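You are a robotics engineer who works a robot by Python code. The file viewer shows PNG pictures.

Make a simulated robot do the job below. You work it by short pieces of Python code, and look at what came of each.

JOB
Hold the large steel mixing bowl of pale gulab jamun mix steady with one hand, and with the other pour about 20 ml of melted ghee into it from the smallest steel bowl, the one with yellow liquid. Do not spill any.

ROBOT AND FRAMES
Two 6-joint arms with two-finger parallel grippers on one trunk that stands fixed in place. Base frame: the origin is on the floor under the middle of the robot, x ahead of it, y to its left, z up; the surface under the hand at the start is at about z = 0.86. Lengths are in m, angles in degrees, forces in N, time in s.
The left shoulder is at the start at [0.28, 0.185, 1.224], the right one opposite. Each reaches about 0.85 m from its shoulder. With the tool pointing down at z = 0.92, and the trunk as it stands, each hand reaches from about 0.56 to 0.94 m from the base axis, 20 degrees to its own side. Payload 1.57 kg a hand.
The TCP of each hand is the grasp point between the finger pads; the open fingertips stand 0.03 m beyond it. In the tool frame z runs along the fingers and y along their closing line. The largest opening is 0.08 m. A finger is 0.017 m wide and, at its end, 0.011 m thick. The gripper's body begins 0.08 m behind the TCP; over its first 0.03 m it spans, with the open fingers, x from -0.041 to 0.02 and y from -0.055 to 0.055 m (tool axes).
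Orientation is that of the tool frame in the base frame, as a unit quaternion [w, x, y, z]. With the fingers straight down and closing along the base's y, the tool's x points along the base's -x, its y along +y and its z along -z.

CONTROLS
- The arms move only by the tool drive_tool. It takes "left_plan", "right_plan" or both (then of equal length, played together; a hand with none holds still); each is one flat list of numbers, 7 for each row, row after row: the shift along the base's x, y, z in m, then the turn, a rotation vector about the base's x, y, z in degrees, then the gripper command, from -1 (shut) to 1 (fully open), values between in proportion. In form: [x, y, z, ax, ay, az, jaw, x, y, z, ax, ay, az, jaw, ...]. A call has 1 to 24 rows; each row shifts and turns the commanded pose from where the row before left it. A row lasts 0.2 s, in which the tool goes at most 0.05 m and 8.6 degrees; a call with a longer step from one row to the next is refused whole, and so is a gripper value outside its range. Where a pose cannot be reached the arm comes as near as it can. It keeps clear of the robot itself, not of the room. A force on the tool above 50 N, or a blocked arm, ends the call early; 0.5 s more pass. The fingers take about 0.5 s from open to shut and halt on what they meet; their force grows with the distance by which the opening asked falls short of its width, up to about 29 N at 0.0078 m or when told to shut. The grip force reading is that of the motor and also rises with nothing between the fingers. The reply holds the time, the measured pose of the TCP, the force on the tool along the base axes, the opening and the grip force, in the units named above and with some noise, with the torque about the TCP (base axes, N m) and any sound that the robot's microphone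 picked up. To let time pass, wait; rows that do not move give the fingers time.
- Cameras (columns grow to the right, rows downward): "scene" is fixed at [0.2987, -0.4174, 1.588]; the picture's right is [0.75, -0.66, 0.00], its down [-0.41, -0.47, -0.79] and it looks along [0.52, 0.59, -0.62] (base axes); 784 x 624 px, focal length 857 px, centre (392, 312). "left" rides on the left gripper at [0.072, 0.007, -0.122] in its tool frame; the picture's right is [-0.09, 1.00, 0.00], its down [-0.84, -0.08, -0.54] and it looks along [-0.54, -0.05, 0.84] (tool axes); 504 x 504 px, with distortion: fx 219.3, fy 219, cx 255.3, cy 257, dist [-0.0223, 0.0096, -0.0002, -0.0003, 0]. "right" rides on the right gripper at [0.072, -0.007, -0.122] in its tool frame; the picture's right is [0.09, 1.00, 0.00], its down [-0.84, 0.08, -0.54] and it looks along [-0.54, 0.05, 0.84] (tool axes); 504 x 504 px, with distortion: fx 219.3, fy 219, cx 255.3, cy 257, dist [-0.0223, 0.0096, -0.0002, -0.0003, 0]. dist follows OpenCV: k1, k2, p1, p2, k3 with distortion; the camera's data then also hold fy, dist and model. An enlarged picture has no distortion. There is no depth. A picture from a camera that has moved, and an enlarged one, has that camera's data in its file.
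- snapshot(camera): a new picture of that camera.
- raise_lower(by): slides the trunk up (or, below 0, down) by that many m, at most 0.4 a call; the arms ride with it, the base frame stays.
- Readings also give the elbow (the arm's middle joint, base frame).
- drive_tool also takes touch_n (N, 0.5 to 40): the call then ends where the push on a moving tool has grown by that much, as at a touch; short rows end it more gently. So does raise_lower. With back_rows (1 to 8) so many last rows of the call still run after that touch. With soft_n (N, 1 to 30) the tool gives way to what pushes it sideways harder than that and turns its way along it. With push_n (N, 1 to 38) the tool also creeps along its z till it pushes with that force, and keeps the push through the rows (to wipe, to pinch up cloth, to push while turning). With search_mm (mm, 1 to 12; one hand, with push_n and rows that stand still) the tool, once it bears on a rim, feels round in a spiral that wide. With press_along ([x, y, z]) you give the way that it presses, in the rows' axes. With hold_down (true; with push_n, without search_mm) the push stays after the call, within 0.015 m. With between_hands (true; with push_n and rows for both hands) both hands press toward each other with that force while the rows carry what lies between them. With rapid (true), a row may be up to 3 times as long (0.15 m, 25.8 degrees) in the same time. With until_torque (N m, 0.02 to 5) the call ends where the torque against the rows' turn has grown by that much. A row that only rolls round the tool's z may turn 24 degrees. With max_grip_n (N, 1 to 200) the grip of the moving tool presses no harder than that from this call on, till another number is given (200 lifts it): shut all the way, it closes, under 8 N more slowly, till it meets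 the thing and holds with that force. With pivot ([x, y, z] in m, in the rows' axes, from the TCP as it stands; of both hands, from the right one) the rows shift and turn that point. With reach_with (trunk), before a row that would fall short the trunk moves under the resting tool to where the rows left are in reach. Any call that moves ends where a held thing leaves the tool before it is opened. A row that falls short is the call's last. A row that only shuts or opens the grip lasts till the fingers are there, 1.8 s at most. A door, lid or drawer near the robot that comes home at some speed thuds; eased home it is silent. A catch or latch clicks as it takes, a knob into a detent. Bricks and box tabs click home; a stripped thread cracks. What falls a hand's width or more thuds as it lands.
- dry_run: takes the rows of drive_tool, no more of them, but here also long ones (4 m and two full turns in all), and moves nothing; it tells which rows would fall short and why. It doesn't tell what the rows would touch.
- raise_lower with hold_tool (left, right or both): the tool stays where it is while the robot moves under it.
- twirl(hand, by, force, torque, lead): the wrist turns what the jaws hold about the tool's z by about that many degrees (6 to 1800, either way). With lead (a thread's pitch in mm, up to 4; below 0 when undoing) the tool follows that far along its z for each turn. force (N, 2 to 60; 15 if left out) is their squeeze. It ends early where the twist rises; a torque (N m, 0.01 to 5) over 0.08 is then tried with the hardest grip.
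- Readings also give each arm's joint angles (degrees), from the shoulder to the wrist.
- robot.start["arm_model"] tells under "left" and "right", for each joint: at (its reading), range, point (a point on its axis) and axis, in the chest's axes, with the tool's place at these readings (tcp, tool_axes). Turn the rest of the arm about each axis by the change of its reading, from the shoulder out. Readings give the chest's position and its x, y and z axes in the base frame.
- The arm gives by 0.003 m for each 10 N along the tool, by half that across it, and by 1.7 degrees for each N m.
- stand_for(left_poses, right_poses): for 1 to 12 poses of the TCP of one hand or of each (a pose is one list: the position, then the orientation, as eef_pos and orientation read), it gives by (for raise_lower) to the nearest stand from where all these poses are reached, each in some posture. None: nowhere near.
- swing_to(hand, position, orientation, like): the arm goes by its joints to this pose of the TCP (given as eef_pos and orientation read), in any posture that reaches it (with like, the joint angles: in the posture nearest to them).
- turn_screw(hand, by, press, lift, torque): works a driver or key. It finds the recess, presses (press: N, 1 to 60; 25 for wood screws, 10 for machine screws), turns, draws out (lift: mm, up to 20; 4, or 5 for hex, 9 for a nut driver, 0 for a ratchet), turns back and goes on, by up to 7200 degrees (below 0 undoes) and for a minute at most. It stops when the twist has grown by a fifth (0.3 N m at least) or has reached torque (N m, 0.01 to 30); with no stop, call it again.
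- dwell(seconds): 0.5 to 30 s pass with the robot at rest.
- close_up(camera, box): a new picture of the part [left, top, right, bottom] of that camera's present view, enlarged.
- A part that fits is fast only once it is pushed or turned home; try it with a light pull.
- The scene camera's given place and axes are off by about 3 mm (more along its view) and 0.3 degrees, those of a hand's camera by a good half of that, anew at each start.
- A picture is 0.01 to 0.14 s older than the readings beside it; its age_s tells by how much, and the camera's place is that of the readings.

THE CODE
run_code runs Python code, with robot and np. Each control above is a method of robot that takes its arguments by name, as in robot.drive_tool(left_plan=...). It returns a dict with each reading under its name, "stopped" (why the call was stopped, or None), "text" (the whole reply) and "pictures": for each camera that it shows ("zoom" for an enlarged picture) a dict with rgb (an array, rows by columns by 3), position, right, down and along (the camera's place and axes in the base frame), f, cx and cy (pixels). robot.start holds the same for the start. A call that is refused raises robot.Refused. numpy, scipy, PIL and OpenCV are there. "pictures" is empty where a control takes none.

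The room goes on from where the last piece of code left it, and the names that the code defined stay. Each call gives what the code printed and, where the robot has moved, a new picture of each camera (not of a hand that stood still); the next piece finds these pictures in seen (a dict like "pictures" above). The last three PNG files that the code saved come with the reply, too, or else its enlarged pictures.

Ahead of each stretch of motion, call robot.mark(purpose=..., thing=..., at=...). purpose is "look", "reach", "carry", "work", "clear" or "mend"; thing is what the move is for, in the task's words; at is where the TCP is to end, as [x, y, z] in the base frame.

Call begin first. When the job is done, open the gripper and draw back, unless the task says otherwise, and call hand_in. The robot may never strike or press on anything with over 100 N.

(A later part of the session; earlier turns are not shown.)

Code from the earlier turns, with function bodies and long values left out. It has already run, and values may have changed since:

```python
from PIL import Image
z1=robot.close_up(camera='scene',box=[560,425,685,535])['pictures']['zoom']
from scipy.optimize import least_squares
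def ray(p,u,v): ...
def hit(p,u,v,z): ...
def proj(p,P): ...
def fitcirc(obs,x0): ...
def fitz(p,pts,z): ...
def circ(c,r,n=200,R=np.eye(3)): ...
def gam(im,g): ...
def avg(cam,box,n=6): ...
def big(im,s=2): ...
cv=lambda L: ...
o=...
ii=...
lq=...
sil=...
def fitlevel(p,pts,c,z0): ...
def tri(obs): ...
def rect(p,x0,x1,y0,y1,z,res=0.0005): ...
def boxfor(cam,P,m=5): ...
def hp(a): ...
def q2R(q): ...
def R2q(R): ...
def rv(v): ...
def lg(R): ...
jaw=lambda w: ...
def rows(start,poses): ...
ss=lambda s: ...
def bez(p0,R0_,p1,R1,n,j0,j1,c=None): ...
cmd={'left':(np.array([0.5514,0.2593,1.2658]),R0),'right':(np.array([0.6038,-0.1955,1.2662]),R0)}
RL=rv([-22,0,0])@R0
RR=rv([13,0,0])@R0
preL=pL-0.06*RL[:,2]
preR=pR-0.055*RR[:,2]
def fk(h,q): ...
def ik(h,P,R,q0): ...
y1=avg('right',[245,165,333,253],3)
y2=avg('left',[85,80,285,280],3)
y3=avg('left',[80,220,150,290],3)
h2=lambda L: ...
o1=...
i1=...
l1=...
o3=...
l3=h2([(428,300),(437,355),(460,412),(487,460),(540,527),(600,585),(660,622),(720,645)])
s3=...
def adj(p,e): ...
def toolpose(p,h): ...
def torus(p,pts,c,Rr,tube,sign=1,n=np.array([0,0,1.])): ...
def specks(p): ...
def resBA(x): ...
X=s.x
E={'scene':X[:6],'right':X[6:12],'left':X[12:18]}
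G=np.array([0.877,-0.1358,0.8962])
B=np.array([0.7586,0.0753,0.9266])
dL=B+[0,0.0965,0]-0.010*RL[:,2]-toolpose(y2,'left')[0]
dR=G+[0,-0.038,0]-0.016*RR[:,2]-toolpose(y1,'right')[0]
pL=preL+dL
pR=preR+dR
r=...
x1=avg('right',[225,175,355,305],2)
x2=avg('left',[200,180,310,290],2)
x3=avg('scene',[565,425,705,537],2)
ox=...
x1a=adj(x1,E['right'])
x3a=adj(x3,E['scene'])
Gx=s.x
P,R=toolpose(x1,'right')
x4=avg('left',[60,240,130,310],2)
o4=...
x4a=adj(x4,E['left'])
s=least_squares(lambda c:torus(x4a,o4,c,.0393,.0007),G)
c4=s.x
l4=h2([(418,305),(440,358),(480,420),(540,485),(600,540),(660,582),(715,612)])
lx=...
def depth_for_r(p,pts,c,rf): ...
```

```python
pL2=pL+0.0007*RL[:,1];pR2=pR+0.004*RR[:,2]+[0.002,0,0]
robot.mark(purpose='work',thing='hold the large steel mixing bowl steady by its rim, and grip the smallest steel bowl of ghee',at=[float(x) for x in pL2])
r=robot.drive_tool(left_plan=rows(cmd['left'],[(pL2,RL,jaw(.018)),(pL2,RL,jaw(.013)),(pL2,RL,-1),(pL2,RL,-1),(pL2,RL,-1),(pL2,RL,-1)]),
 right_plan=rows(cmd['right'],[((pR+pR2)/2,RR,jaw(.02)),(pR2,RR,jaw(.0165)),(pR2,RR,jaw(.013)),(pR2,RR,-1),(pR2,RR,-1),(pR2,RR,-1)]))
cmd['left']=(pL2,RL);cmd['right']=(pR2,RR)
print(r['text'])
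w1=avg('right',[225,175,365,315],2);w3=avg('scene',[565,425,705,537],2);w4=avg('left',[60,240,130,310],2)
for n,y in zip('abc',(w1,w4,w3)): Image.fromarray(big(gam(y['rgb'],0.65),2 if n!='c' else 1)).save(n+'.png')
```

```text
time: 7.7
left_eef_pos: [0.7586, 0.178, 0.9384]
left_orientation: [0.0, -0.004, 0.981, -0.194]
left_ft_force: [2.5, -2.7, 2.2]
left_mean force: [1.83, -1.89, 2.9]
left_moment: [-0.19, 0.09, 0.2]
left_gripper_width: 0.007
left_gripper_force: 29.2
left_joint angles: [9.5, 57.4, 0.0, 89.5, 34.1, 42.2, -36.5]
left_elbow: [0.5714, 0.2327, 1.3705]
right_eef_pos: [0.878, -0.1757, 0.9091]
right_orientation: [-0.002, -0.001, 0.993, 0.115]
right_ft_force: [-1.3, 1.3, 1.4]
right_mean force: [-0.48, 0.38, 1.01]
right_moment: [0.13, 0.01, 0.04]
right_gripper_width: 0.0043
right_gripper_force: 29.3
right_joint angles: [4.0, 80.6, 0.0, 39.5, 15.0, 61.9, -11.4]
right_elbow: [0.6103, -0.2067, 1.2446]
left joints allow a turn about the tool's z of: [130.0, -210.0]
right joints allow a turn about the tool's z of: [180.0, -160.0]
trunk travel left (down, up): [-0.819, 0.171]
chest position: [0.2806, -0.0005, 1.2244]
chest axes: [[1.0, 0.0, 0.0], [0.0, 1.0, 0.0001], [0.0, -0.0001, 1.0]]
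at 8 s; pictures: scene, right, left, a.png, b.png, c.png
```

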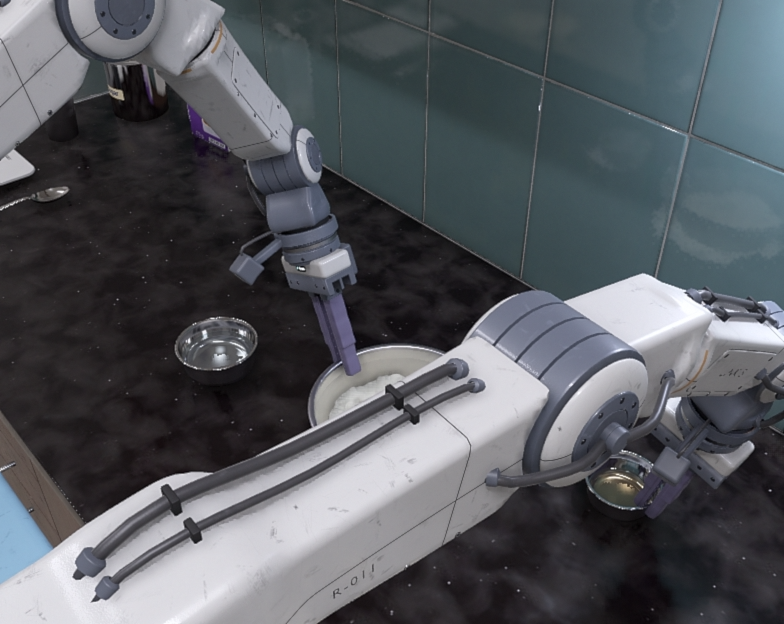

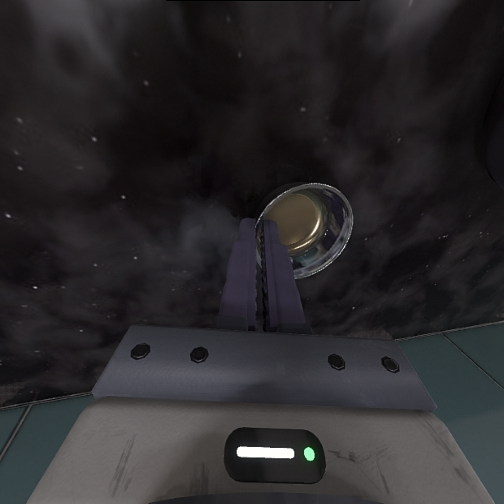

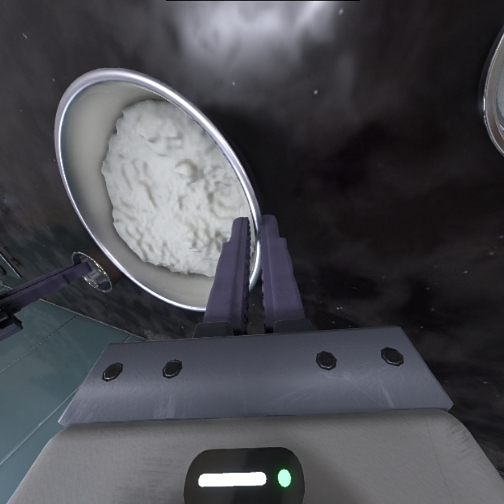

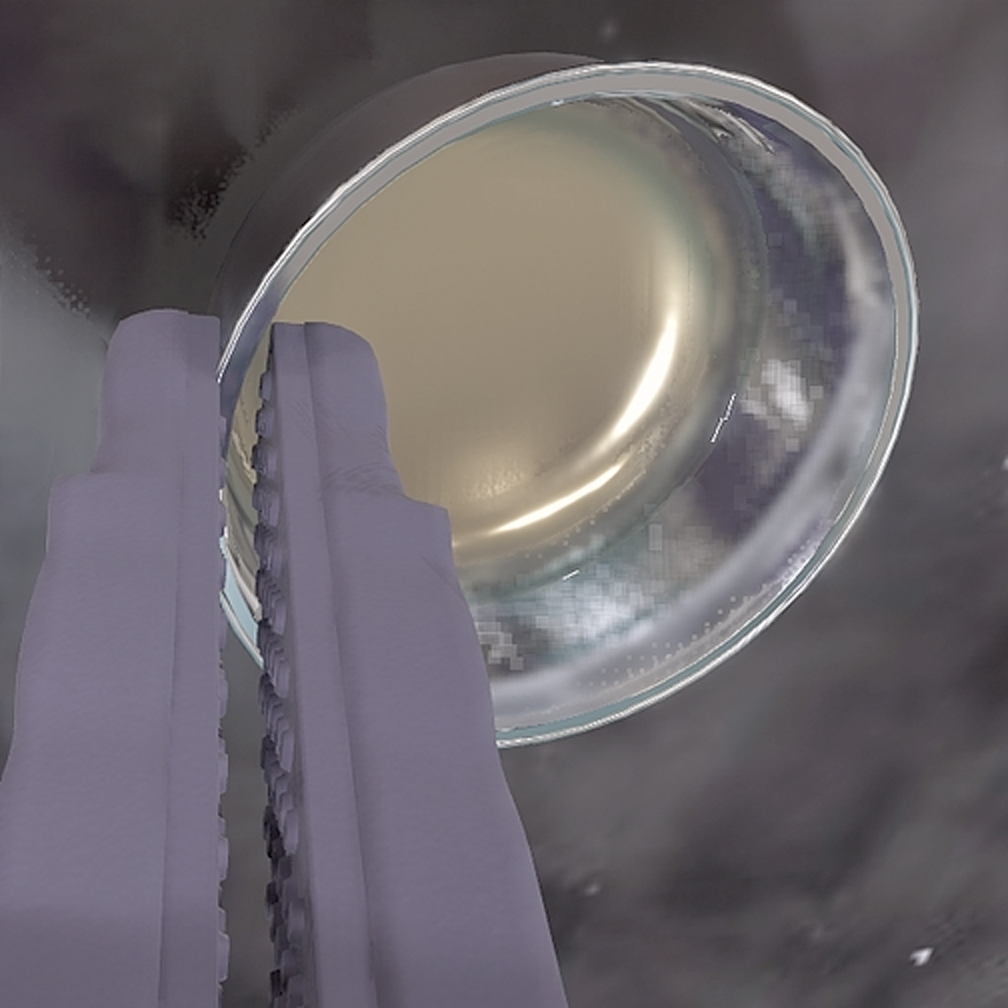

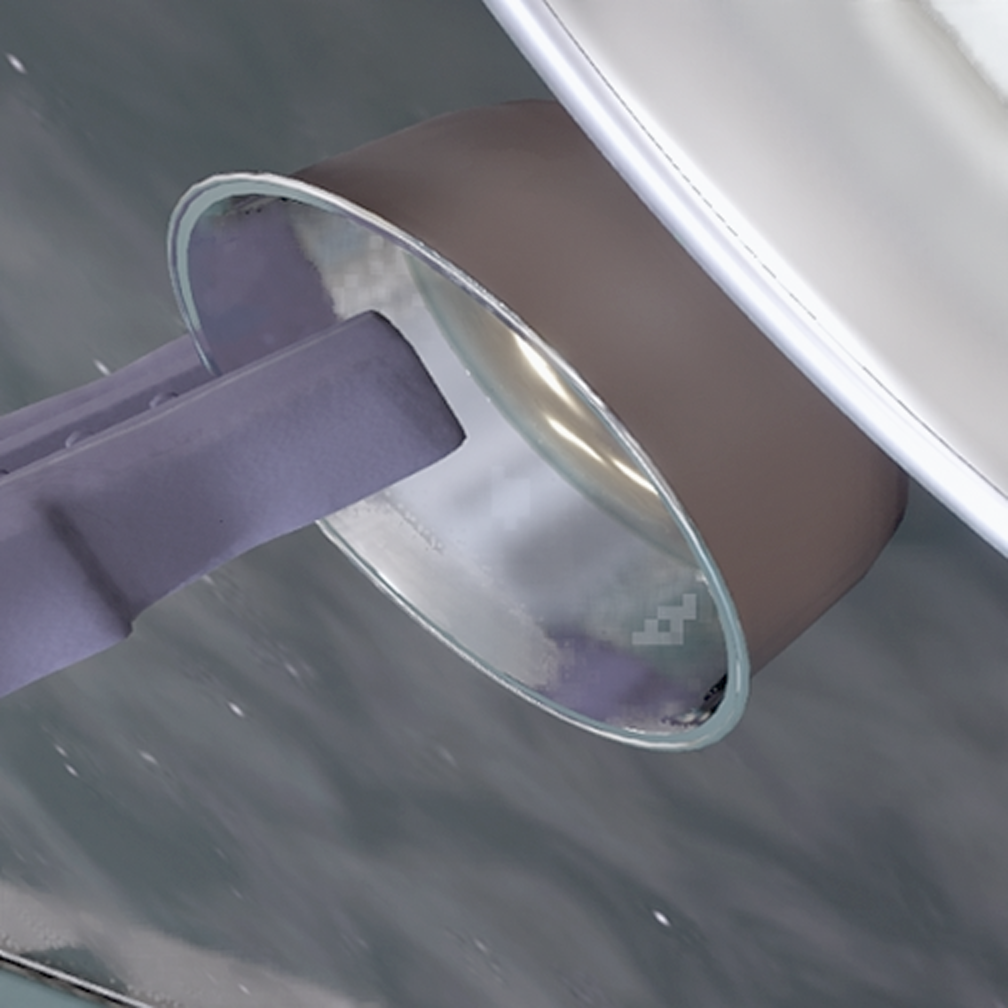

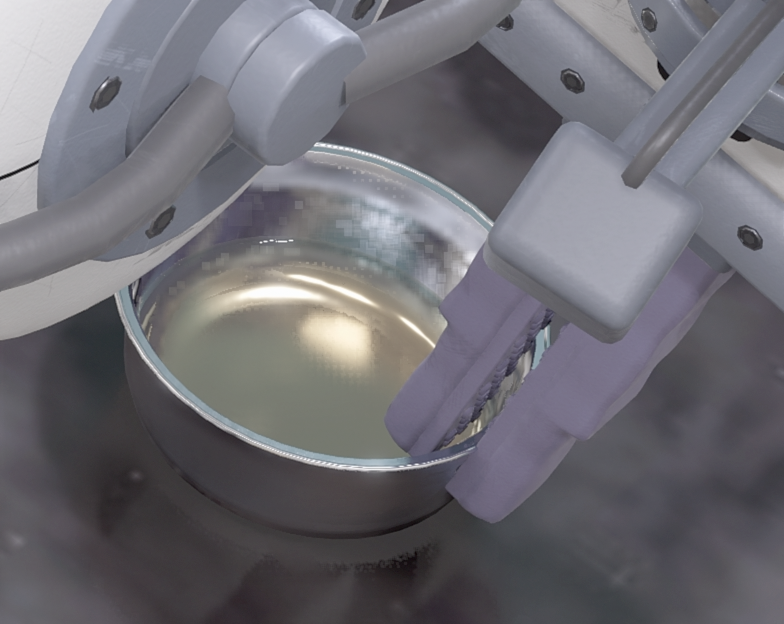

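```python
S3=dict(seen)
p3=pR2+[0,0,0.02];R3=rv([2,0,0])@RR
robot.mark(purpose='carry',thing='smallest steel bowl of melted ghee',at=[float(x) for x in p3])
r=robot.drive_tool(right_plan=rows(cmd['right'],bez(*cmd['right'],p3,R3,5,-1,-1)))
cmd['right']=(p3,R3)
print(r['text'])
v1=avg('right',[225,175,365,315],2);v3=avg('scene',[565,415,705,527],2);v4=avg('left',[55,245,125,315],2)
for n,y in zip('abc',(v1,v4,v3)): Image.fromarray(big(gam(y['rgb'],0.65),2 if n!='c' else 1)).save(n+'.png')
```

```text
time: 9.4
left_eef_pos: [0.7586, 0.178, 0.9384]
left_orientation: [0.0, -0.004, 0.981, -0.194]
left_ft_force: [2.0, -2.7, 2.8]
left_moment: [-0.21, 0.06, 0.21]
left_gripper_width: 0.007
left_gripper_force: 29.1
left_joint angles: [9.5, 57.4, 0.0, 89.5, 34.1, 42.2, -36.5]
left_elbow: [0.5714, 0.2327, 1.3705]
right_eef_pos: [0.8769, -0.1754, 0.9267]
right_orientation: [0.001, 0.0, 0.992, 0.13]
right_ft_force: [-0.1, -0.6, -1.9]
right_moment: [-0.02, 0.02, -0.03]
right_gripper_width: 0.0039
right_gripper_force: 29.0
right_joint angles: [4.6, 77.8, 0.0, 41.9, 16.8, 62.5, -12.8]
right_elbow: [0.608, -0.211, 1.2575]
right joints allow a turn about the tool's z of: [180.0, -160.0]
trunk travel left (down, up): [-0.819, 0.171]
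chest position: [0.2807, -0.0005, 1.2243]
chest axes: [[1.0, 0.0, -0.0001], [0.0, 1.0, 0.0001], [0.0001, -0.0001, 1.0]]
at 9 s; pictures: scene, right, a.png, b.png, c.png
```

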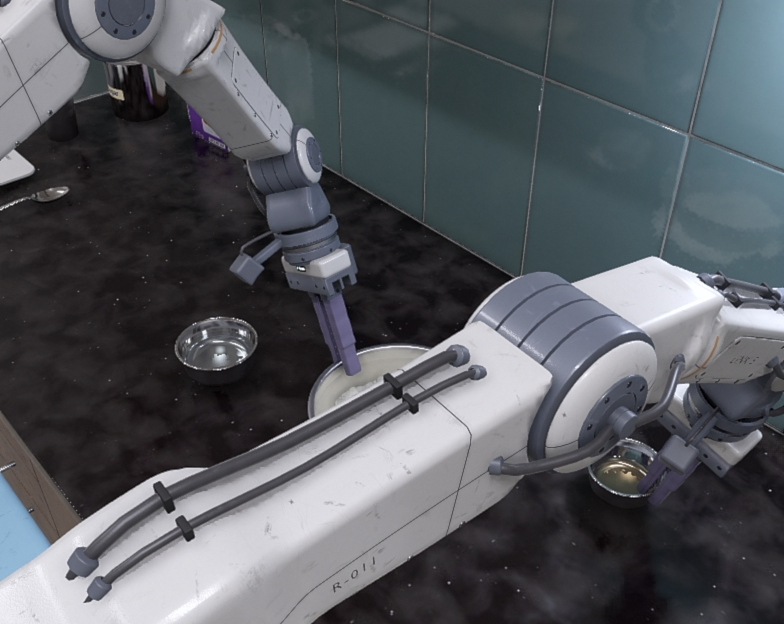

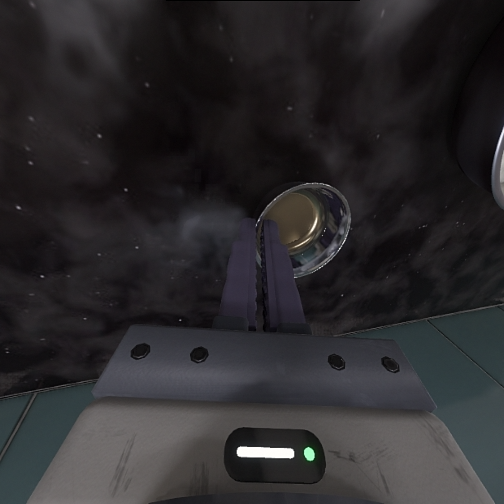

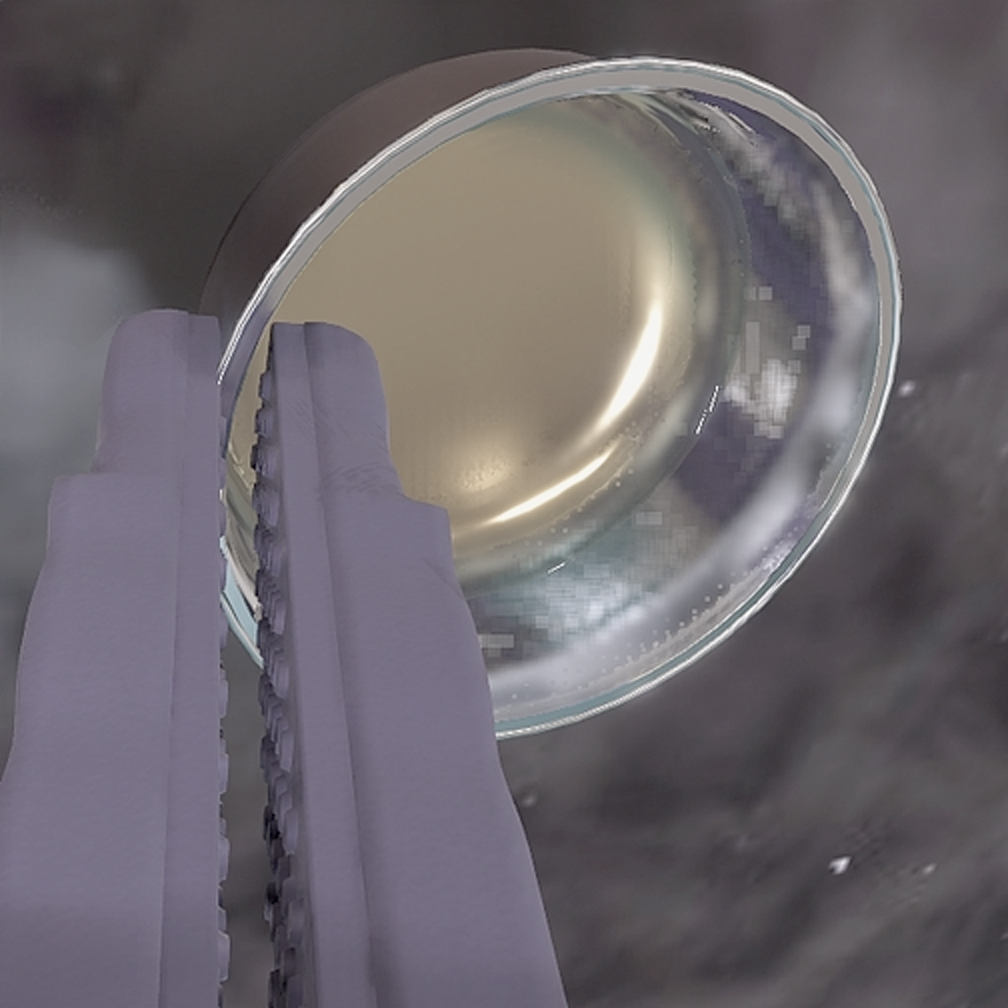

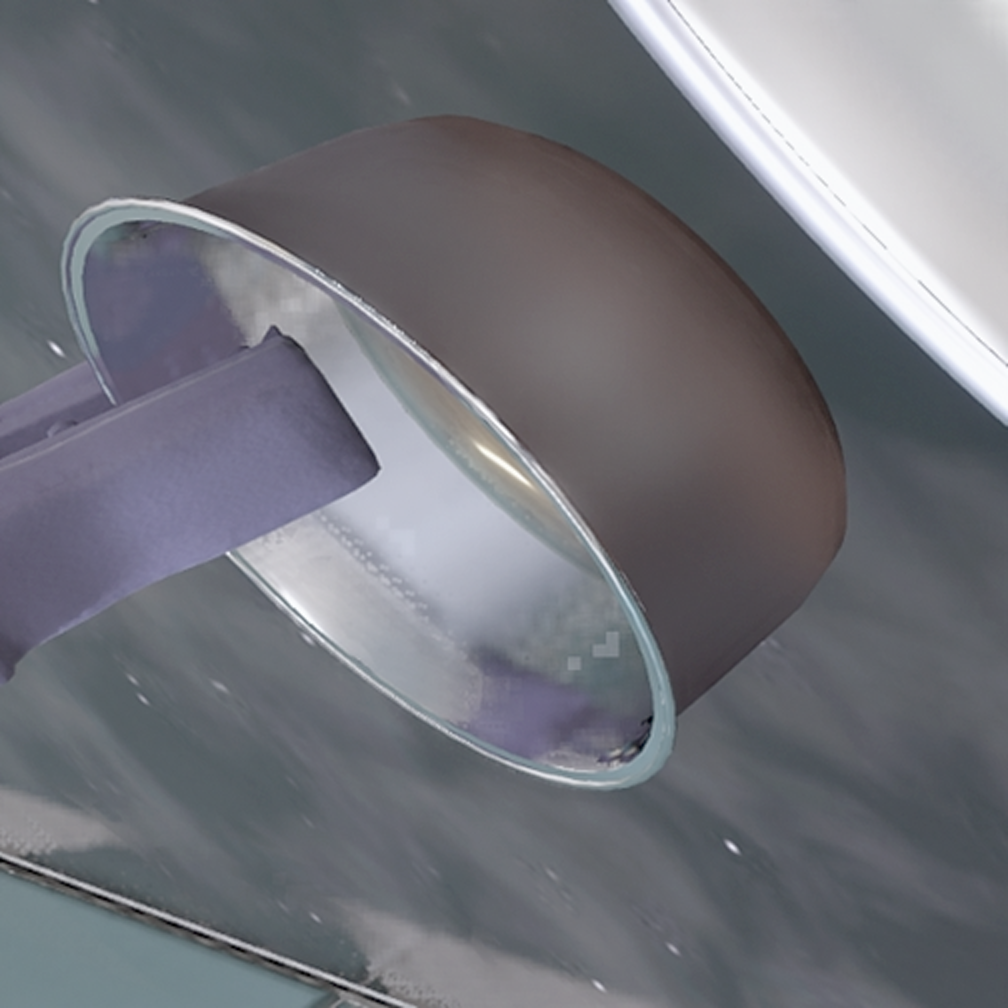

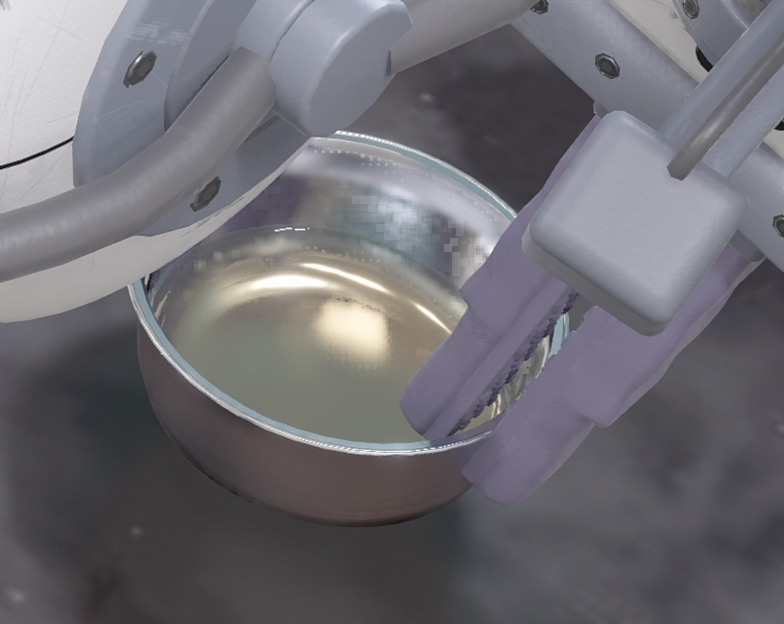

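```python
def nrm(a,b): return rv([a,b,0])@[0,0,1.]
def fitpose(p,pts,x0):
    s=least_squares(lambda x:torus(p,pts,x[:3],.0393,.0007,1,nrm(*x[3:])),x0,x_scale=[.001]*3+[1,1]);return s.x,np.round(np.abs(s.fun).max(),2)
ov1=h2([(218,375),(250,297),(300,222),(370,157),(450,108),(540,72),(640,56),(720,64),(800,98),(860,160),(895,240),(903,310),(892,400),(860,480),(810,555),(740,627),(660,688),(580,724),(500,740),(258,665),(228,625)])
ov4=h2([(61,270),(72,225),(100,202),(135,196),(200,207),(280,245),(360,296),(440,360),(520,440),(590,530),(645,615),(672,690),(676,730),(662,770),(620,790),(560,786),(480,758),(400,712),(320,650),(228,556),(105,398),(72,325)])
ov3=[(128,285),(140,330),(180,378),(240,420),(310,446),(390,457),(460,448),(568,325),(515,210),(470,176),(410,146),(345,131)]
v1a=adj(v1,E['right']);v4a=adj(v4,E['left']);v3a=adj(v3,E['scene'])
g0=np.r_[G,0,0]
print('on table',fitpose(x1a,ox,g0),fitpose(adj(y1,E['right']),o1,g0),fitpose(x4a,o4,g0),fitpose(adj(y3,E['left']),o3,g0),sep='\n')
a1=fitpose(v1a,ov1,g0);a4=fitpose(v4a,ov4,g0);a3=fitpose(v3a,ov3,g0);print('held',a1,a4,a3,sep='\n')
sv4=h2([(190,198),(260,168),(340,137),(400,120),(440,115),(490,122),(560,143),(640,191),(720,262),(790,352),(830,425),(846,480),(845,530),(832,565),(800,607),(740,662),(680,710)])
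def hitn(p,u,v,c,n): d=ray(p,u,v);return p['position']+d*((c-p['position'])@n/(d@n))
c,n=a4[0][:3],nrm(*a4[0][3:])
for d in list(range(4,30,2))+list(range(30,39)):
    cc=c-n*d/1000;rr=[1000*np.linalg.norm(hitn(v4a,u,v,cc,n)-cc) for u,v in sv4];print(d,round(min(rr[:8]),1),round(min(rr[8:]),1))
print(np.round(1000*(v4a['position']-c)))
```

```text
on table
(array([ 0.87559053, -0.13565122,  0.89712754, -0.3817844 ,  0.24277302]), np.float64(0.18))
(array([ 0.87705882, -0.13641723,  0.89652603, -0.0969348 ,  0.23072094]), np.float64(0.27))
(array([ 0.87768799, -0.1327105 ,  0.89702856,  0.41380897,  0.07298241]), np.float64(0.25))
(array([ 0.87596395, -0.13443697,  0.89696395,  0.29363781,  0.15625206]), np.float64(0.22))
held
(array([ 0.87593509, -0.13763115,  0.91655004, -1.07692215,  0.06138503]), np.float64(0.32))
(array([  0.67574665,   0.25834831,   1.02564072, -29.060741  ,
       -16.91209763]), np.float64(0.0))
(array([ 0.87728634, -0.13791873,  0.91457735, -1.60728621, -0.96921036]), np.float64(0.42))
4 42.8 42.7
6 44.1 44.0
8 45.4 45.4
10 46.7 46.7
12 48.0 48.0
14 49.4 49.3
16 50.7 50.6
18 52.0 51.9
20 53.3 53.2
22 54.6 54.5
24 55.9 55.8
26 57.3 57.1
28 58.6 58.4
30 59.9 59.7
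31 60.6 60.4
32 61.2 61.0
33 61.9 61.7
34 62.5 62.3
35 63.2 63.0
36 63.9 63.6
37 64.5 64.3
38 65.2 64.9
[ 15. -30.  22.]
at 9 s; pictures: none, as the robot has not moved
```

```python
def fitpose(p,pts,x0):
    D=np.linalg.norm(x0[:3]-p['position'])
    s=least_squares(lambda x:torus(p,pts,x0[:3]+x[:3]/1000,.0393,.0007,1,nrm(*(x0[3:]+x[3:])))*D/np.linalg.norm(x0[:3]+x[:3]/1000-p['position']),np.zeros(5),bounds=(-25,25))
    return x0+s.x/[1000,1000,1000,1,1],np.round(np.abs(s.fun).max(),2)
a4=fitpose(v4a,ov4,a1[0]);print(a4)
c,n=a4[0][:3],nrm(*a4[0][3:])
for d in list(range(4,30,2))+list(range(30,39)):
    cc=c-n*d/1000;rr=[1000*np.linalg.norm(hitn(v4a,u,v,cc,n)-cc) for u,v in sv4];print(d,round(min(rr[:8]),1),round(min(rr[8:]),1))
lv4=h2([(335,300),(352,335),(380,378),(420,425),(470,475),(530,527),(598,572)])
print(depth_for_r(v4a,lv4,c,lambda d:.034))
```

```text
(array([ 0.87726314, -0.13575399,  0.91577842, -0.63006528, -0.37503305]), np.float64(0.26))
4 37.4 37.0
6 36.5 36.0
8 36.5 35.9
10 37.3 36.7
12 36.2 36.4
14 35.8 35.6
16 36.2 35.5
18 36.4 36.2
20 35.3 35.8
22 34.9 34.7
24 34.9 34.4
26 33.9 33.9
28 33.1 32.9
30 31.3 31.4
31 30.5 29.9
32 28.6 27.7
33 26.7 25.6
34 24.8 23.6
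35 23.0 21.5
36 21.3 19.4
37 19.7 17.2
38 18.3 15.0
[20.8 20.6 20.5 20.8 21.1 21.2 21.7]
at 9 s; pictures: none, as the robot has not moved
```

```python
Dp=np.array([-0.7,0,2,6,14,20,24,26,28,30,31,32,32.6]);Rp=np.array([37.6,37.0,36.4,35.8,34.9,34.2,33.6,33.0,32.1,30.2,28.6,25.8,22.])
gx=np.arange(-38,38.01,.4);gd=np.arange(-0.6,32.6,.2)
XX,DD=np.meshgrid(gx,gd);WW=2*np.sqrt(np.clip(np.interp(DD,Dp,Rp)**2-XX**2,0,None))*.4*.2/1000
def vol(t,h):  # h: level in mm above the rim centre (vertical)
    t=np.radians(t);return (WW*np.clip((h-(-XX*np.sin(t)-DD*np.cos(t)))/.3+.5,0,1)).sum()
def hlip(t): t=np.radians(t);return -37.6*np.sin(t)+.7*np.cos(t)
V0=vol(0,-20.7);print('V0',V0,'full',vol(0,.7))
for t in range(26,54,2): print(t,round(vol(t,hlip(t)),1),round(vol(t,hlip(t)+1),1))
Gc=a1[0][:3].copy();Lv=rv([1.0,0,0]);Rlev=Lv@R3
c_rel=Lv@(Gc-toolpose(v1,'right')[0]);print('centre rel',c_rel,toolpose(v1,'right')[0],p3)
def pourpose(t,az,lip):
    dv=np.array([np.cos(np.radians(az)),np.sin(np.radians(az)),0]);T=rv(np.cross([0,0,1],dv)*t)
    return lip-T@(c_rel+.04*dv),T@Rlev
lipxy=B[:2]+[0.0,-0.015]
for az in (115,125,135,145):
    q=np.array(r['right_joint angles']);print('az',az)
    for t in (0,15,30,38,46):
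        P,R=pourpose(t,az,np.r_[lipxy,np.interp(t,[0,28],[.98,.95])]);q,c_=ik('right',P,R,q);print(t,np.round(q),np.round(P-.225*R[:,2],3))
```

```text
V0 37.571301058849784 full 121.79647346303713
26 51.3 55.3
28 46.2 50.1
30 41.4 45.2
32 37.1 40.6
34 33.2 36.5
36 29.6 32.7
38 26.4 29.4
40 23.6 26.3
42 21.0 23.5
44 18.6 21.0
46 16.5 18.7
48 14.5 16.7
50 12.8 14.8
52 11.1 13.0
centre rel [-0.00169252  0.03862888 -0.01120786] [ 0.87762761 -0.17605855  0.92843036] [ 0.87849771 -0.17582228  0.92857565]
az 115
0 [-12.  53.  -0.  84.  24.  42.  -5.] [ 0.777 -0.077  1.207]
15 [-19.  50.  -0.  87.   0.  36.  18.] [ 0.75  -0.019  1.218]
30 [-27.  50.   0.  88. -26.  38.  45.] [0.722 0.043 1.213]
38 [-32.  51.   0.  87. -36.  44.  56.] [0.706 0.076 1.21 ]
46 [-36.  53.   0.  85. -44.  50.  64.] [0.691 0.108 1.203]
az 125
0 [-13.  54.   0.  82.  23.  43.  -4.] [ 0.783 -0.073  1.207]
15 [-19.  50.  -0.  88.   1.  33.  17.] [ 0.747 -0.021  1.216]
30 [-27.  49.  -0.  92. -31.  31.  50.] [0.709 0.034 1.209]
38 [-31.  49.   0.  93. -45.  35.  65.] [0.688 0.063 1.205]
46 [-36.  50.  -0.  94. -55.  41.  76.] [0.668 0.092 1.197]
az 135
0 [-13.  55.  -0.  80.  23.  44.  -3.] [ 0.789 -0.069  1.207]
15 [-19.  50.   0.  90.   4.  29.  15.] [ 0.744 -0.024  1.213]
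30 [-27.  48.   0.  97. -37.  23.  56.] [0.698 0.022 1.203]
38 [-31.  47.  -0.  99. -58.  26.  78.] [0.673 0.047 1.198]
46 [-35.  48.  -0. 101. -71.  33.  93.] [0.649 0.071 1.189]
az 145
0 [-13.  55.  -0.  78.  22.  45.  -2.] [ 0.793 -0.063  1.207]
15 [-19.  50.   0.  90.   7.  26.  11.] [ 0.742 -0.028  1.209]
30 [-26.  47.   0. 100. -45.  15.  64.] [0.689 0.01  1.197]
38 [-29.  46.   0. 104. -78.  19.  98.] [0.661 0.029 1.19 ]
46 [-33.  47.   0. 107. -94.  27. 116.] [0.634 0.048 1.179]
at 9 s; pictures: none, as the robot has not moved
```

```python
AZ=125;dv=np.array([np.cos(np.radians(AZ)),np.sin(np.radians(AZ)),0])
lip0=p3+c_rel+.04*dv;lip1=np.r_[lipxy,.955]
def cub(a,b,c,d,s): return (1-s)**3*a+3*s*(1-s)**2*b+3*s*s*(1-s)*c+s**3*d
N=24;L=[]
def clearance(P,R):
    T=R@Rlev.T;c=P+T@c_rel
    pts=np.vstack([circ(c-T[:,2]*d,rr,40,T) for d,rr in ((0,.04),(.026,.034),(.031,.03),(.034,.024))])
    return np.min(np.hypot(np.hypot(*(pts[:,:2]-B[:2]).T)-.097,pts[:,2]-B[2]))-.003,pts[:,2].min()
for i in range(1,N+1):
    u=i/N;s=ss(min(1,u/0.96))
    lip=cub(lip0,lip0+[-.005,.01,.11],lip1+[.02,-.035,.065],lip1,s)
    t=26*ss(np.clip((u-.58)/.42,0,1))
    P,R=pourpose(t,AZ,lip);R=rv([-1*(1-min(1,u*4)),0,0])@R
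    L.append((P,R,-1));print(i,np.round(lip,3),round(t,1),np.round(clearance(P,R),3))
print(robot.dry_run(right_plan=rows(cmd['right'],L))['text'])
print(robot.dry_run(right_plan=rows(cmd['right'],[L[11],L[-1],(*pourpose(50,AZ,np.r_[lipxy,.946]),-1)]))['text'])
```

```text
1 [ 0.854 -0.104  0.919] 0.0 [0.103 0.884]
2 [ 0.853 -0.104  0.924] 0.0 [0.102 0.89 ]
3 [ 0.853 -0.102  0.932] 0.0 [0.101 0.897]
4 [ 0.851 -0.1    0.942] 0.0 [0.099 0.907]
5 [ 0.849 -0.096  0.952] 0.0 [0.097 0.918]
6 [ 0.846 -0.091  0.963] 0.0 [0.094 0.929]
7 [ 0.842 -0.084  0.974] 0.0 [0.088 0.94 ]
8 [ 0.837 -0.075  0.983] 0.0 [0.081 0.949]
9 [ 0.831 -0.064  0.991] 0.0 [0.073 0.957]
10 [ 0.824 -0.052  0.997] 0.0 [0.065 0.963]
11 [ 0.816 -0.039  1.001] 0.0 [0.056 0.967]
12 [ 0.808 -0.025  1.002] 0.0 [0.048 0.968]
13 [ 0.8   -0.011  1.002] 0.0 [0.04  0.968]
14 [0.792 0.003 0.999] 0.0 [0.035 0.965]
15 [0.785 0.015 0.995] 0.8 [0.032 0.961]
16 [0.778 0.026 0.989] 2.9 [0.027 0.956]
17 [0.773 0.036 0.983] 5.8 [0.024 0.951]
18 [0.768 0.044 0.976] 9.3 [0.022 0.945]
19 [0.764 0.05  0.97 ] 13.2 [0.021 0.94 ]
20 [0.762 0.055 0.964] 17.0 [0.021 0.936]
21 [0.76  0.058 0.959] 20.5 [0.021 0.933]
22 [0.759 0.06  0.956] 23.3 [0.022 0.931]
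23 [0.759 0.06  0.955] 25.3 [0.023 0.931]
24 [0.759 0.06  0.955] 26.0 [0.024 0.931]
every row is in reach
every row is in reach
at 9 s; pictures: scene
```

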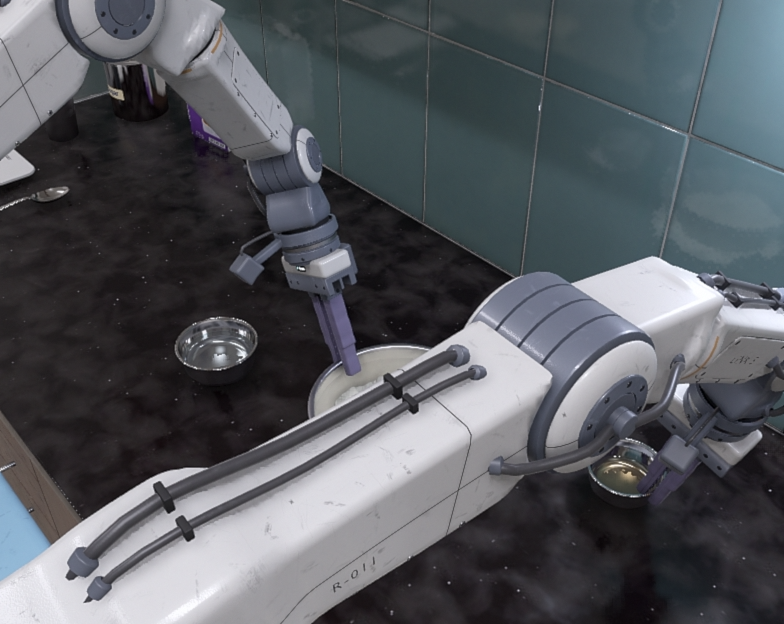

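```python
robot.mark(purpose='carry',thing='smallest steel bowl of melted ghee, over the large steel mixing bowl',at=[float(x) for x in L[-1][0]])
r=robot.drive_tool(right_plan=rows(cmd['right'],L));cmd['right']=L[-1][:2]
print(r['text'])
def bowlworld(P,R): T=R@Rlev.T;return P+T@c_rel,T
def looks():
    c,T=bowlworld(*cmd['right'])
    l=robot.snapshot(camera='left')['pictures']['left']
    u1=avg('right',[225,175,365,315],3);u4=avg('left',boxfor(l,np.vstack([circ(c,.042,30,T),circ(c-.034*T[:,2],.035,30,T)]),4),3)
    for n,y in zip('ab',(u1,u4)): Image.fromarray(big(gam(y['rgb'],0.8))).save(n+'.png')
    Image.fromarray(big(l['rgb'])).save('c.png');return u1,u4
u1,u4=looks()
```

```text
time: 14.6
left_eef_pos: [0.7585, 0.1782, 0.9384]
left_orientation: [-0.001, -0.004, 0.981, -0.194]
left_ft_force: [1.6, -1.4, 3.0]
left_moment: [-0.19, 0.1, 0.2]
left_gripper_width: 0.0067
left_gripper_force: 28.9
left_joint angles: [9.5, 57.4, 0.0, 89.5, 34.1, 42.2, -36.6]
left_elbow: [0.5714, 0.2327, 1.3705]
right_eef_pos: [0.7759, -0.0021, 0.9968]
right_orientation: [0.126, -0.017, 0.991, -0.043]
right_ft_force: [0.4, -0.3, -1.0]
right_moment: [-0.05, 0.04, -0.02]
right_gripper_width: 0.0039
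right_gripper_force: 28.8
right_joint angles: [-24.8, 48.6, 0.0, 91.6, -21.1, 30.2, 40.4]
right_elbow: [0.5263, -0.0724, 1.4118]
right joints allow a turn about the tool's z of: [130.0, -210.0]
trunk travel left (down, up): [-0.819, 0.171]
chest position: [0.2807, -0.0004, 1.2243]
chest axes: [[1.0, 0.0, -0.0001], [0.0, 1.0, 0.0], [0.0001, 0.0, 1.0]]
at 16 s; pictures: scene, right, a.png, b.png, c.png
```

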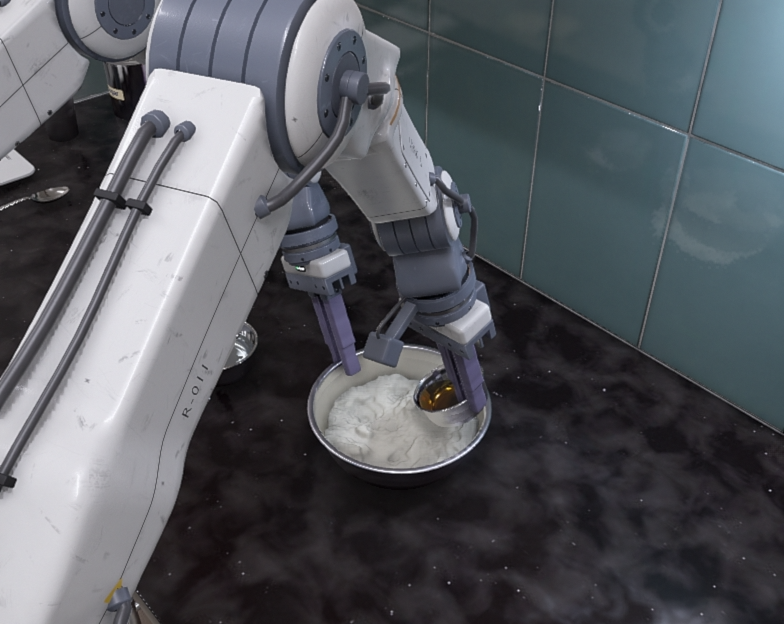

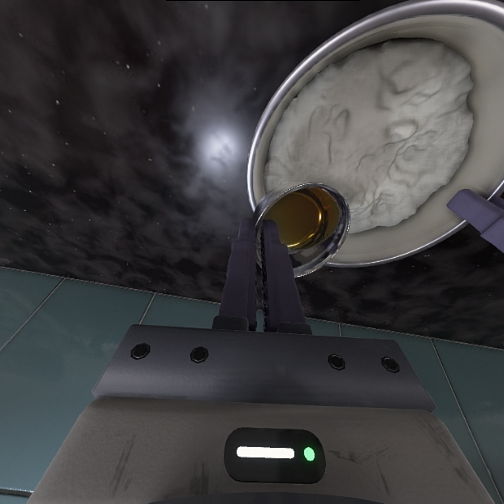

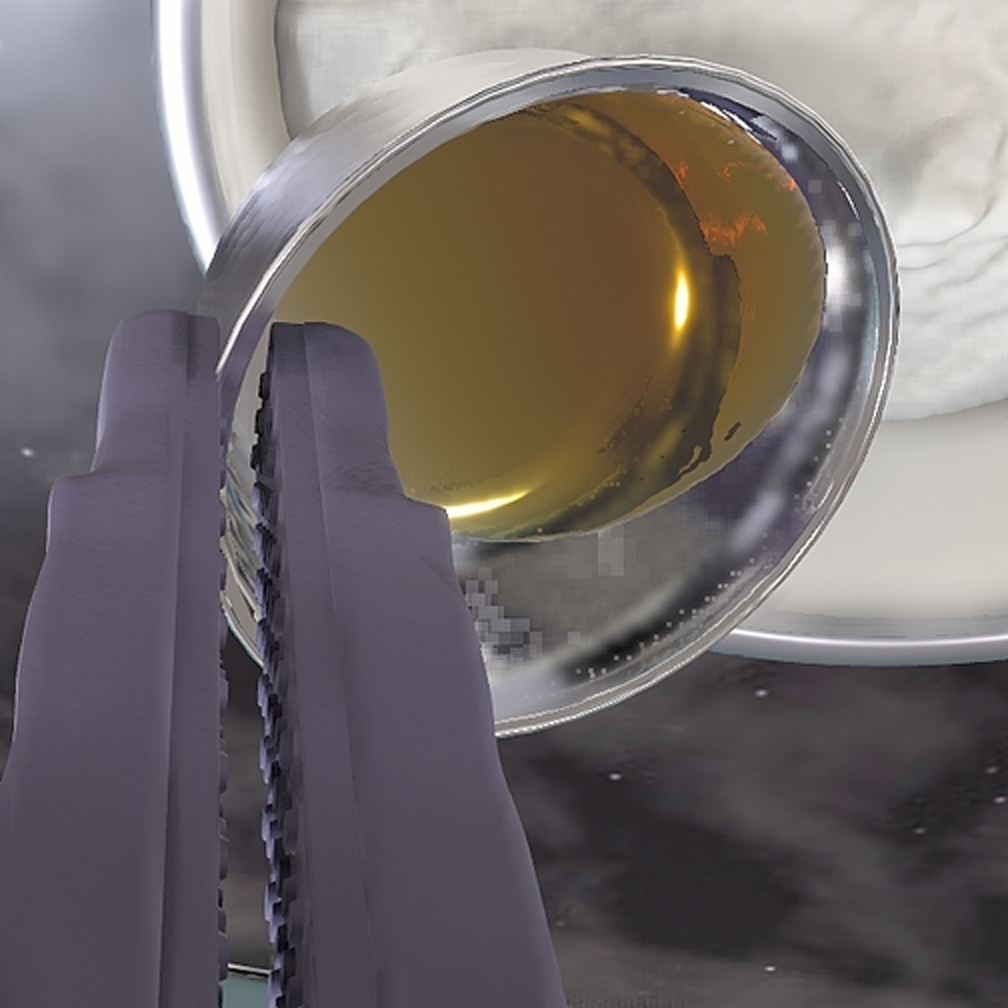

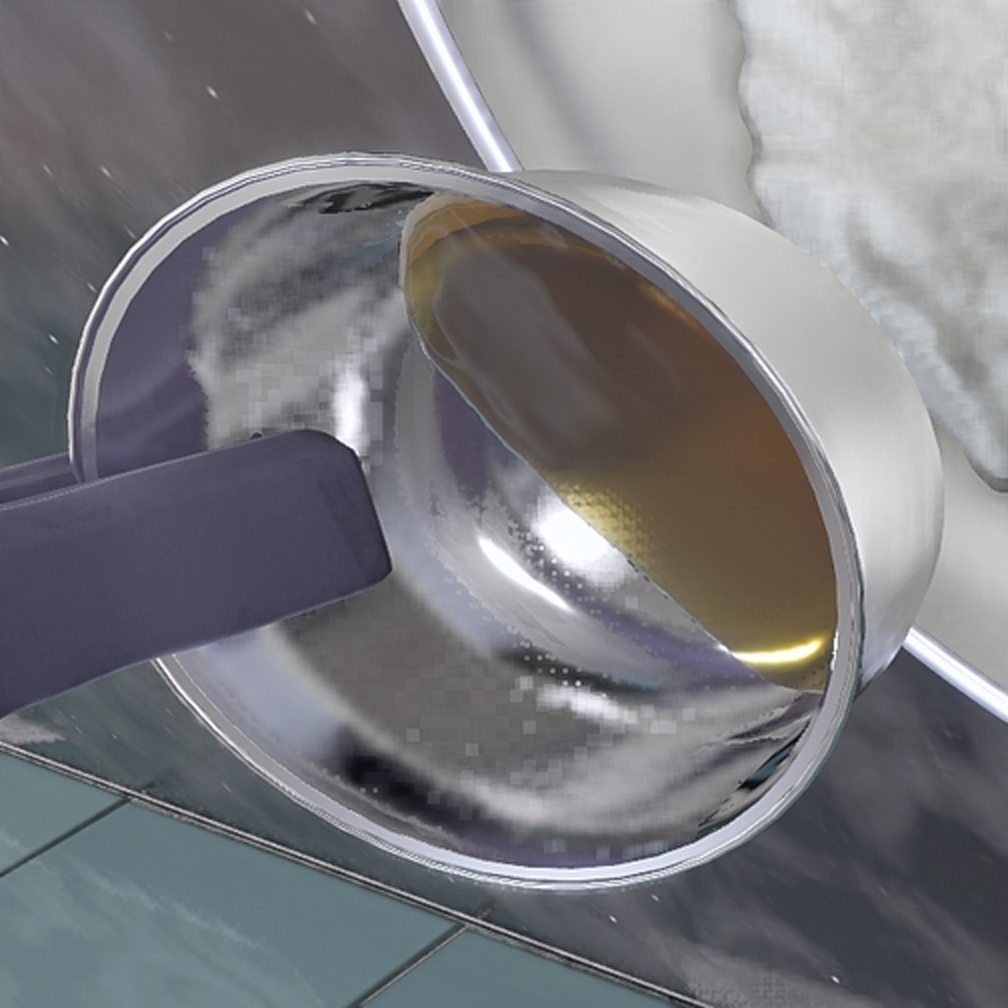

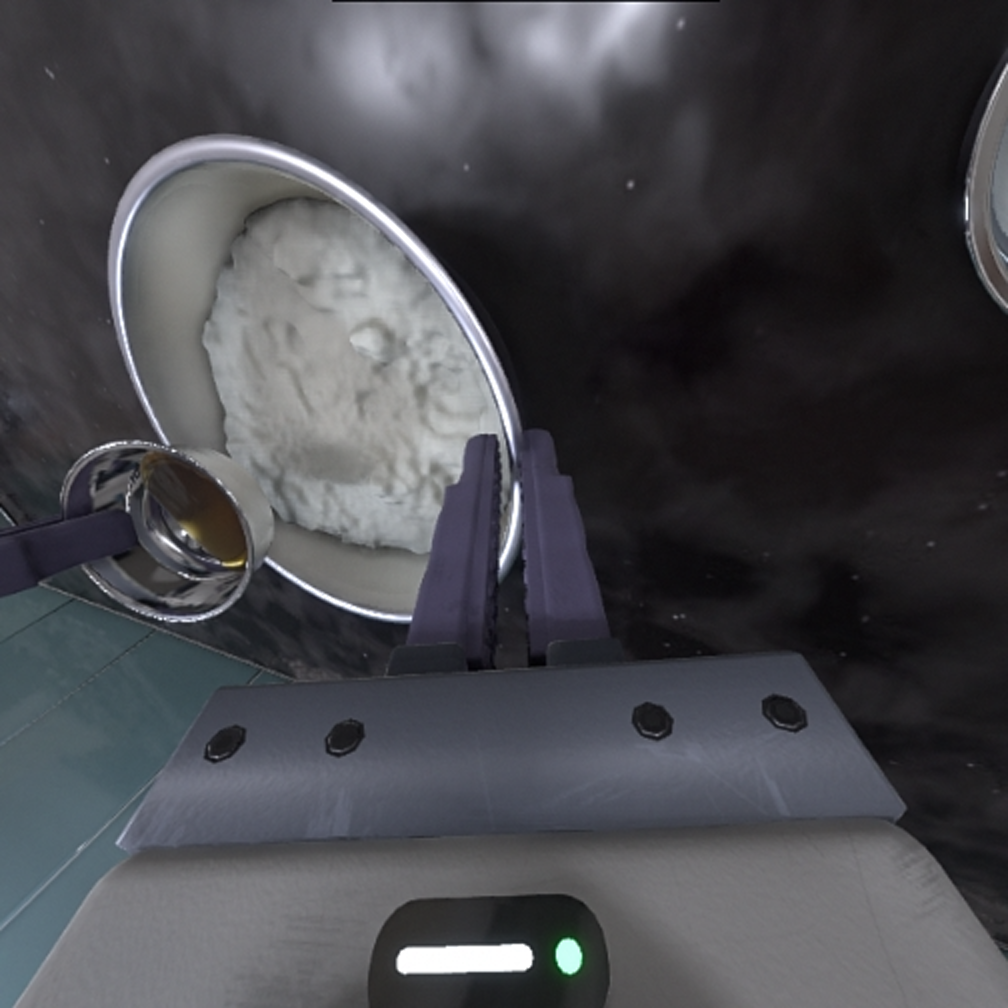

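```python
def pose0():
    c,T=bowlworld(*cmd['right']);w=lg(T);return np.r_[c,w[:2]]
def wallpts(p,pts,x):
    c,n=x[:3],nrm(*x[3:]);out=[]
    for u,v in pts:
        d=ray(p,u,v);t0=(c-p['position'])@n/(d@n);ts=t0+np.arange(0,.1,.00005);Q=(p['position']+ts[:,None]*d-c)*1000
        dep=-Q@n;rad=np.linalg.norm(Q+dep[:,None]*n,axis=1);k=np.argmax((rad>np.interp(dep,Dp,Rp))|(dep>Dp[-1]));out.append((Q[k,2],dep[k],rad[k]))
    return np.round(np.array(out),1)
def onplane(p,pts,x,h):
    c,n=x[:3],nrm(*x[3:]);Q=np.array([hit(p,u,v,c[2]+h/1000)-c for u,v in pts])*1000;dep=-Q@n
    return np.round(np.c_[dep,np.linalg.norm(Q+dep[:,None]*n,axis=1)],1)
ou1=h2([(217,370),(248,295),(298,221),(368,155),(448,106),(538,70),(640,54),(720,63),(800,98),(858,160),(893,240),(901,310),(890,400),(858,480),(808,555),(738,627),(658,687),(578,723),(500,739),(258,665),(228,625)])
lu1=h2([(680,95),(720,113),(760,143),(797,187),(820,235),(827,280),(821,330),(800,385),(765,428),(720,469),(670,501),(620,524),(560,539),(510,542),(460,537)])
ou4=h2([(67,420),(80,350),(125,268),(190,205),(270,165),(360,152),(440,158),(520,178),(600,220),(680,278),(755,355),(815,440),(852,530),(864,620),(856,700),(825,770),(770,830),(690,873),(580,890),(480,880),(380,848),(290,797),(210,728),(158,662)])
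lu4=h2([(430,197),(410,216),(400,250),(402,290),(415,335),(440,372),(480,418),(530,468),(600,537),(660,592),(720,645),(760,673),(795,688),(820,692)])
u1a=adj(u1,E['right']);u4a=adj(u4,E['left'])
xa=fitpose(u1a,ou1,pose0());xb=fitpose(u4a,ou4,pose0());print(pose0(),xa,xb,sep='\n')
ta,tb=np.hypot(*xa[0][3:]),np.hypot(*xb[0][3:]);print(ta,tb)
A=wallpts(u1a,lu1,xa[0]);Bq=wallpts(u4a,lu4,xb[0]);print(A.T,Bq.T,sep='\n')
for h in (-18,-18.5,-19,-19.5,-20): print(h,round(vol(ta,h),1),round(vol(tb,h),1))
for h in (-18.5,-19.5): print(onplane(u1a,lu1,xa[0],h).T,onplane(u4a,lu4,xb[0],h).T,sep='\n')
```

```text
[  0.77922108   0.03085004   0.97253485 -21.29795315 -14.91298735]
(array([  0.77883521,   0.03139837,   0.97156658, -21.32039563,
       -15.20552781]), np.float64(0.27))
(array([  0.78173384,   0.03162139,   0.97224079, -20.52393064,
       -14.81380294]), np.float64(0.41))
26.187159939736983 25.311667006901008
[[-23.5 -21.5 -21.8 -21.9 -21.6 -21.5 -21.4 -21.1 -21.4 -21.3 -21.2 -21.
  -21.1 -21.3 -21.2]
 [ 11.9   8.7   7.8   7.    6.5   6.7   7.7   9.2  11.8  14.7  17.7  20.6
   24.3  27.2  29.5]
 [ 35.1  35.5  35.6  35.7  35.8  35.7  35.6  35.5  35.2  34.8  34.5  34.1
   33.5  32.5  30.7]]
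[[-21.1 -20.9 -21.  -20.9 -20.7 -21.  -21.4 -21.6 -21.5 -21.6 -21.6 -21.5
  -21.5 -21.8]
 [ 18.1  20.5  24.1  26.9  29.   30.7  32.1  32.6  32.6  32.6  32.   30.9
   29.3  28.1]
 [ 34.4  34.1  33.6  32.6  31.1  29.   25.5  21.4  18.7  20.7  25.6  28.8
   30.9  32. ]]
-18 43.0 43.2
-18.5 41.1 41.3
-19 39.3 39.5
-19.5 37.5 37.7
-20 35.7 35.9
[[ 7.2  5.9  4.8  3.9  3.6  4.   5.   6.7  9.1 12.  15.1 18.1 21.5 24.2
  26.6]
 [35.5 35.5 35.2 34.8 34.5 34.2 33.8 33.5 32.7 32.3 32.  31.8 31.1 30.
  28.6]]
[[13.4 16.1 19.3 22.2 24.7 25.8 26.4 26.6 26.7 26.4 26.  25.1 23.5 21.8]
 [34.1 33.2 31.7 30.1 28.2 25.2 20.7 15.7 13.3 16.5 22.8 26.8 29.7 31.4]]
[[ 8.1  6.8  5.7  4.8  4.6  4.9  5.9  7.7 10.  12.9 16.1 19.1 22.6 25.3
  27.7]
 [35.4 35.5 35.3 35.1 34.9 34.7 34.4 34.2 33.6 33.2 32.9 32.7 32.  30.9
  29.4]]
[[15.3 18.  21.2 24.1 26.7 27.8 28.4 28.5 28.7 28.4 28.  27.1 25.4 23.7]
 [34.2 33.5 32.4 31.1 29.5 26.7 22.4 17.6 15.1 17.7 23.6 27.4 30.  31.5]]
at 16 s; pictures: none, as the robot has not moved
```

```python
k1=avg('scene',[440,380,700,580],3);k2=avg('scene',[305,335,505,495],3);k3=avg('left',[0,170,170,340],2)
Image.fromarray(gam(k1['rgb'],.55)).save('a.png');Image.fromarray(big(k2['rgb'],1.5)).save('b.png');Image.fromarray(big(gam(k3['rgb'],.7))).save('c.png')
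Dp=np.array([-0.7,0,2,6,14,20,24,26,28,30,31,32,32.2]);Rp=np.array([37.6,37.0,36.3,35.7,34.9,34.2,33.6,33.0,32.1,30.2,28.3,24.5,22.])
WW=2*np.sqrt(np.clip(np.interp(DD,Dp,Rp,right=0)**2-XX**2,0,None))*.4*.2/1000
print(vol(26,-21.3),vol(25.5,-21.1),vol(0,-20.7),vol(0,-22.2))
for t in range(34,62,2): print(t,round(vol(t,hlip(t)),1),round(vol(t,hlip(t)+1),1))
```

```text
30.799292726583815 31.533247038465795 36.97556446865812 31.53417411797389
34 32.7 36.0
36 29.2 32.3
38 26.1 28.9
40 23.2 25.9
42 20.7 23.2
44 18.3 20.7
46 16.2 18.5
48 14.3 16.4
50 12.6 14.5
52 11.0 12.8
54 9.5 11.2
56 8.2 9.8
58 7.0 8.5
60 5.8 7.3
at 16 s; pictures: a.png, b.png, c.png
```

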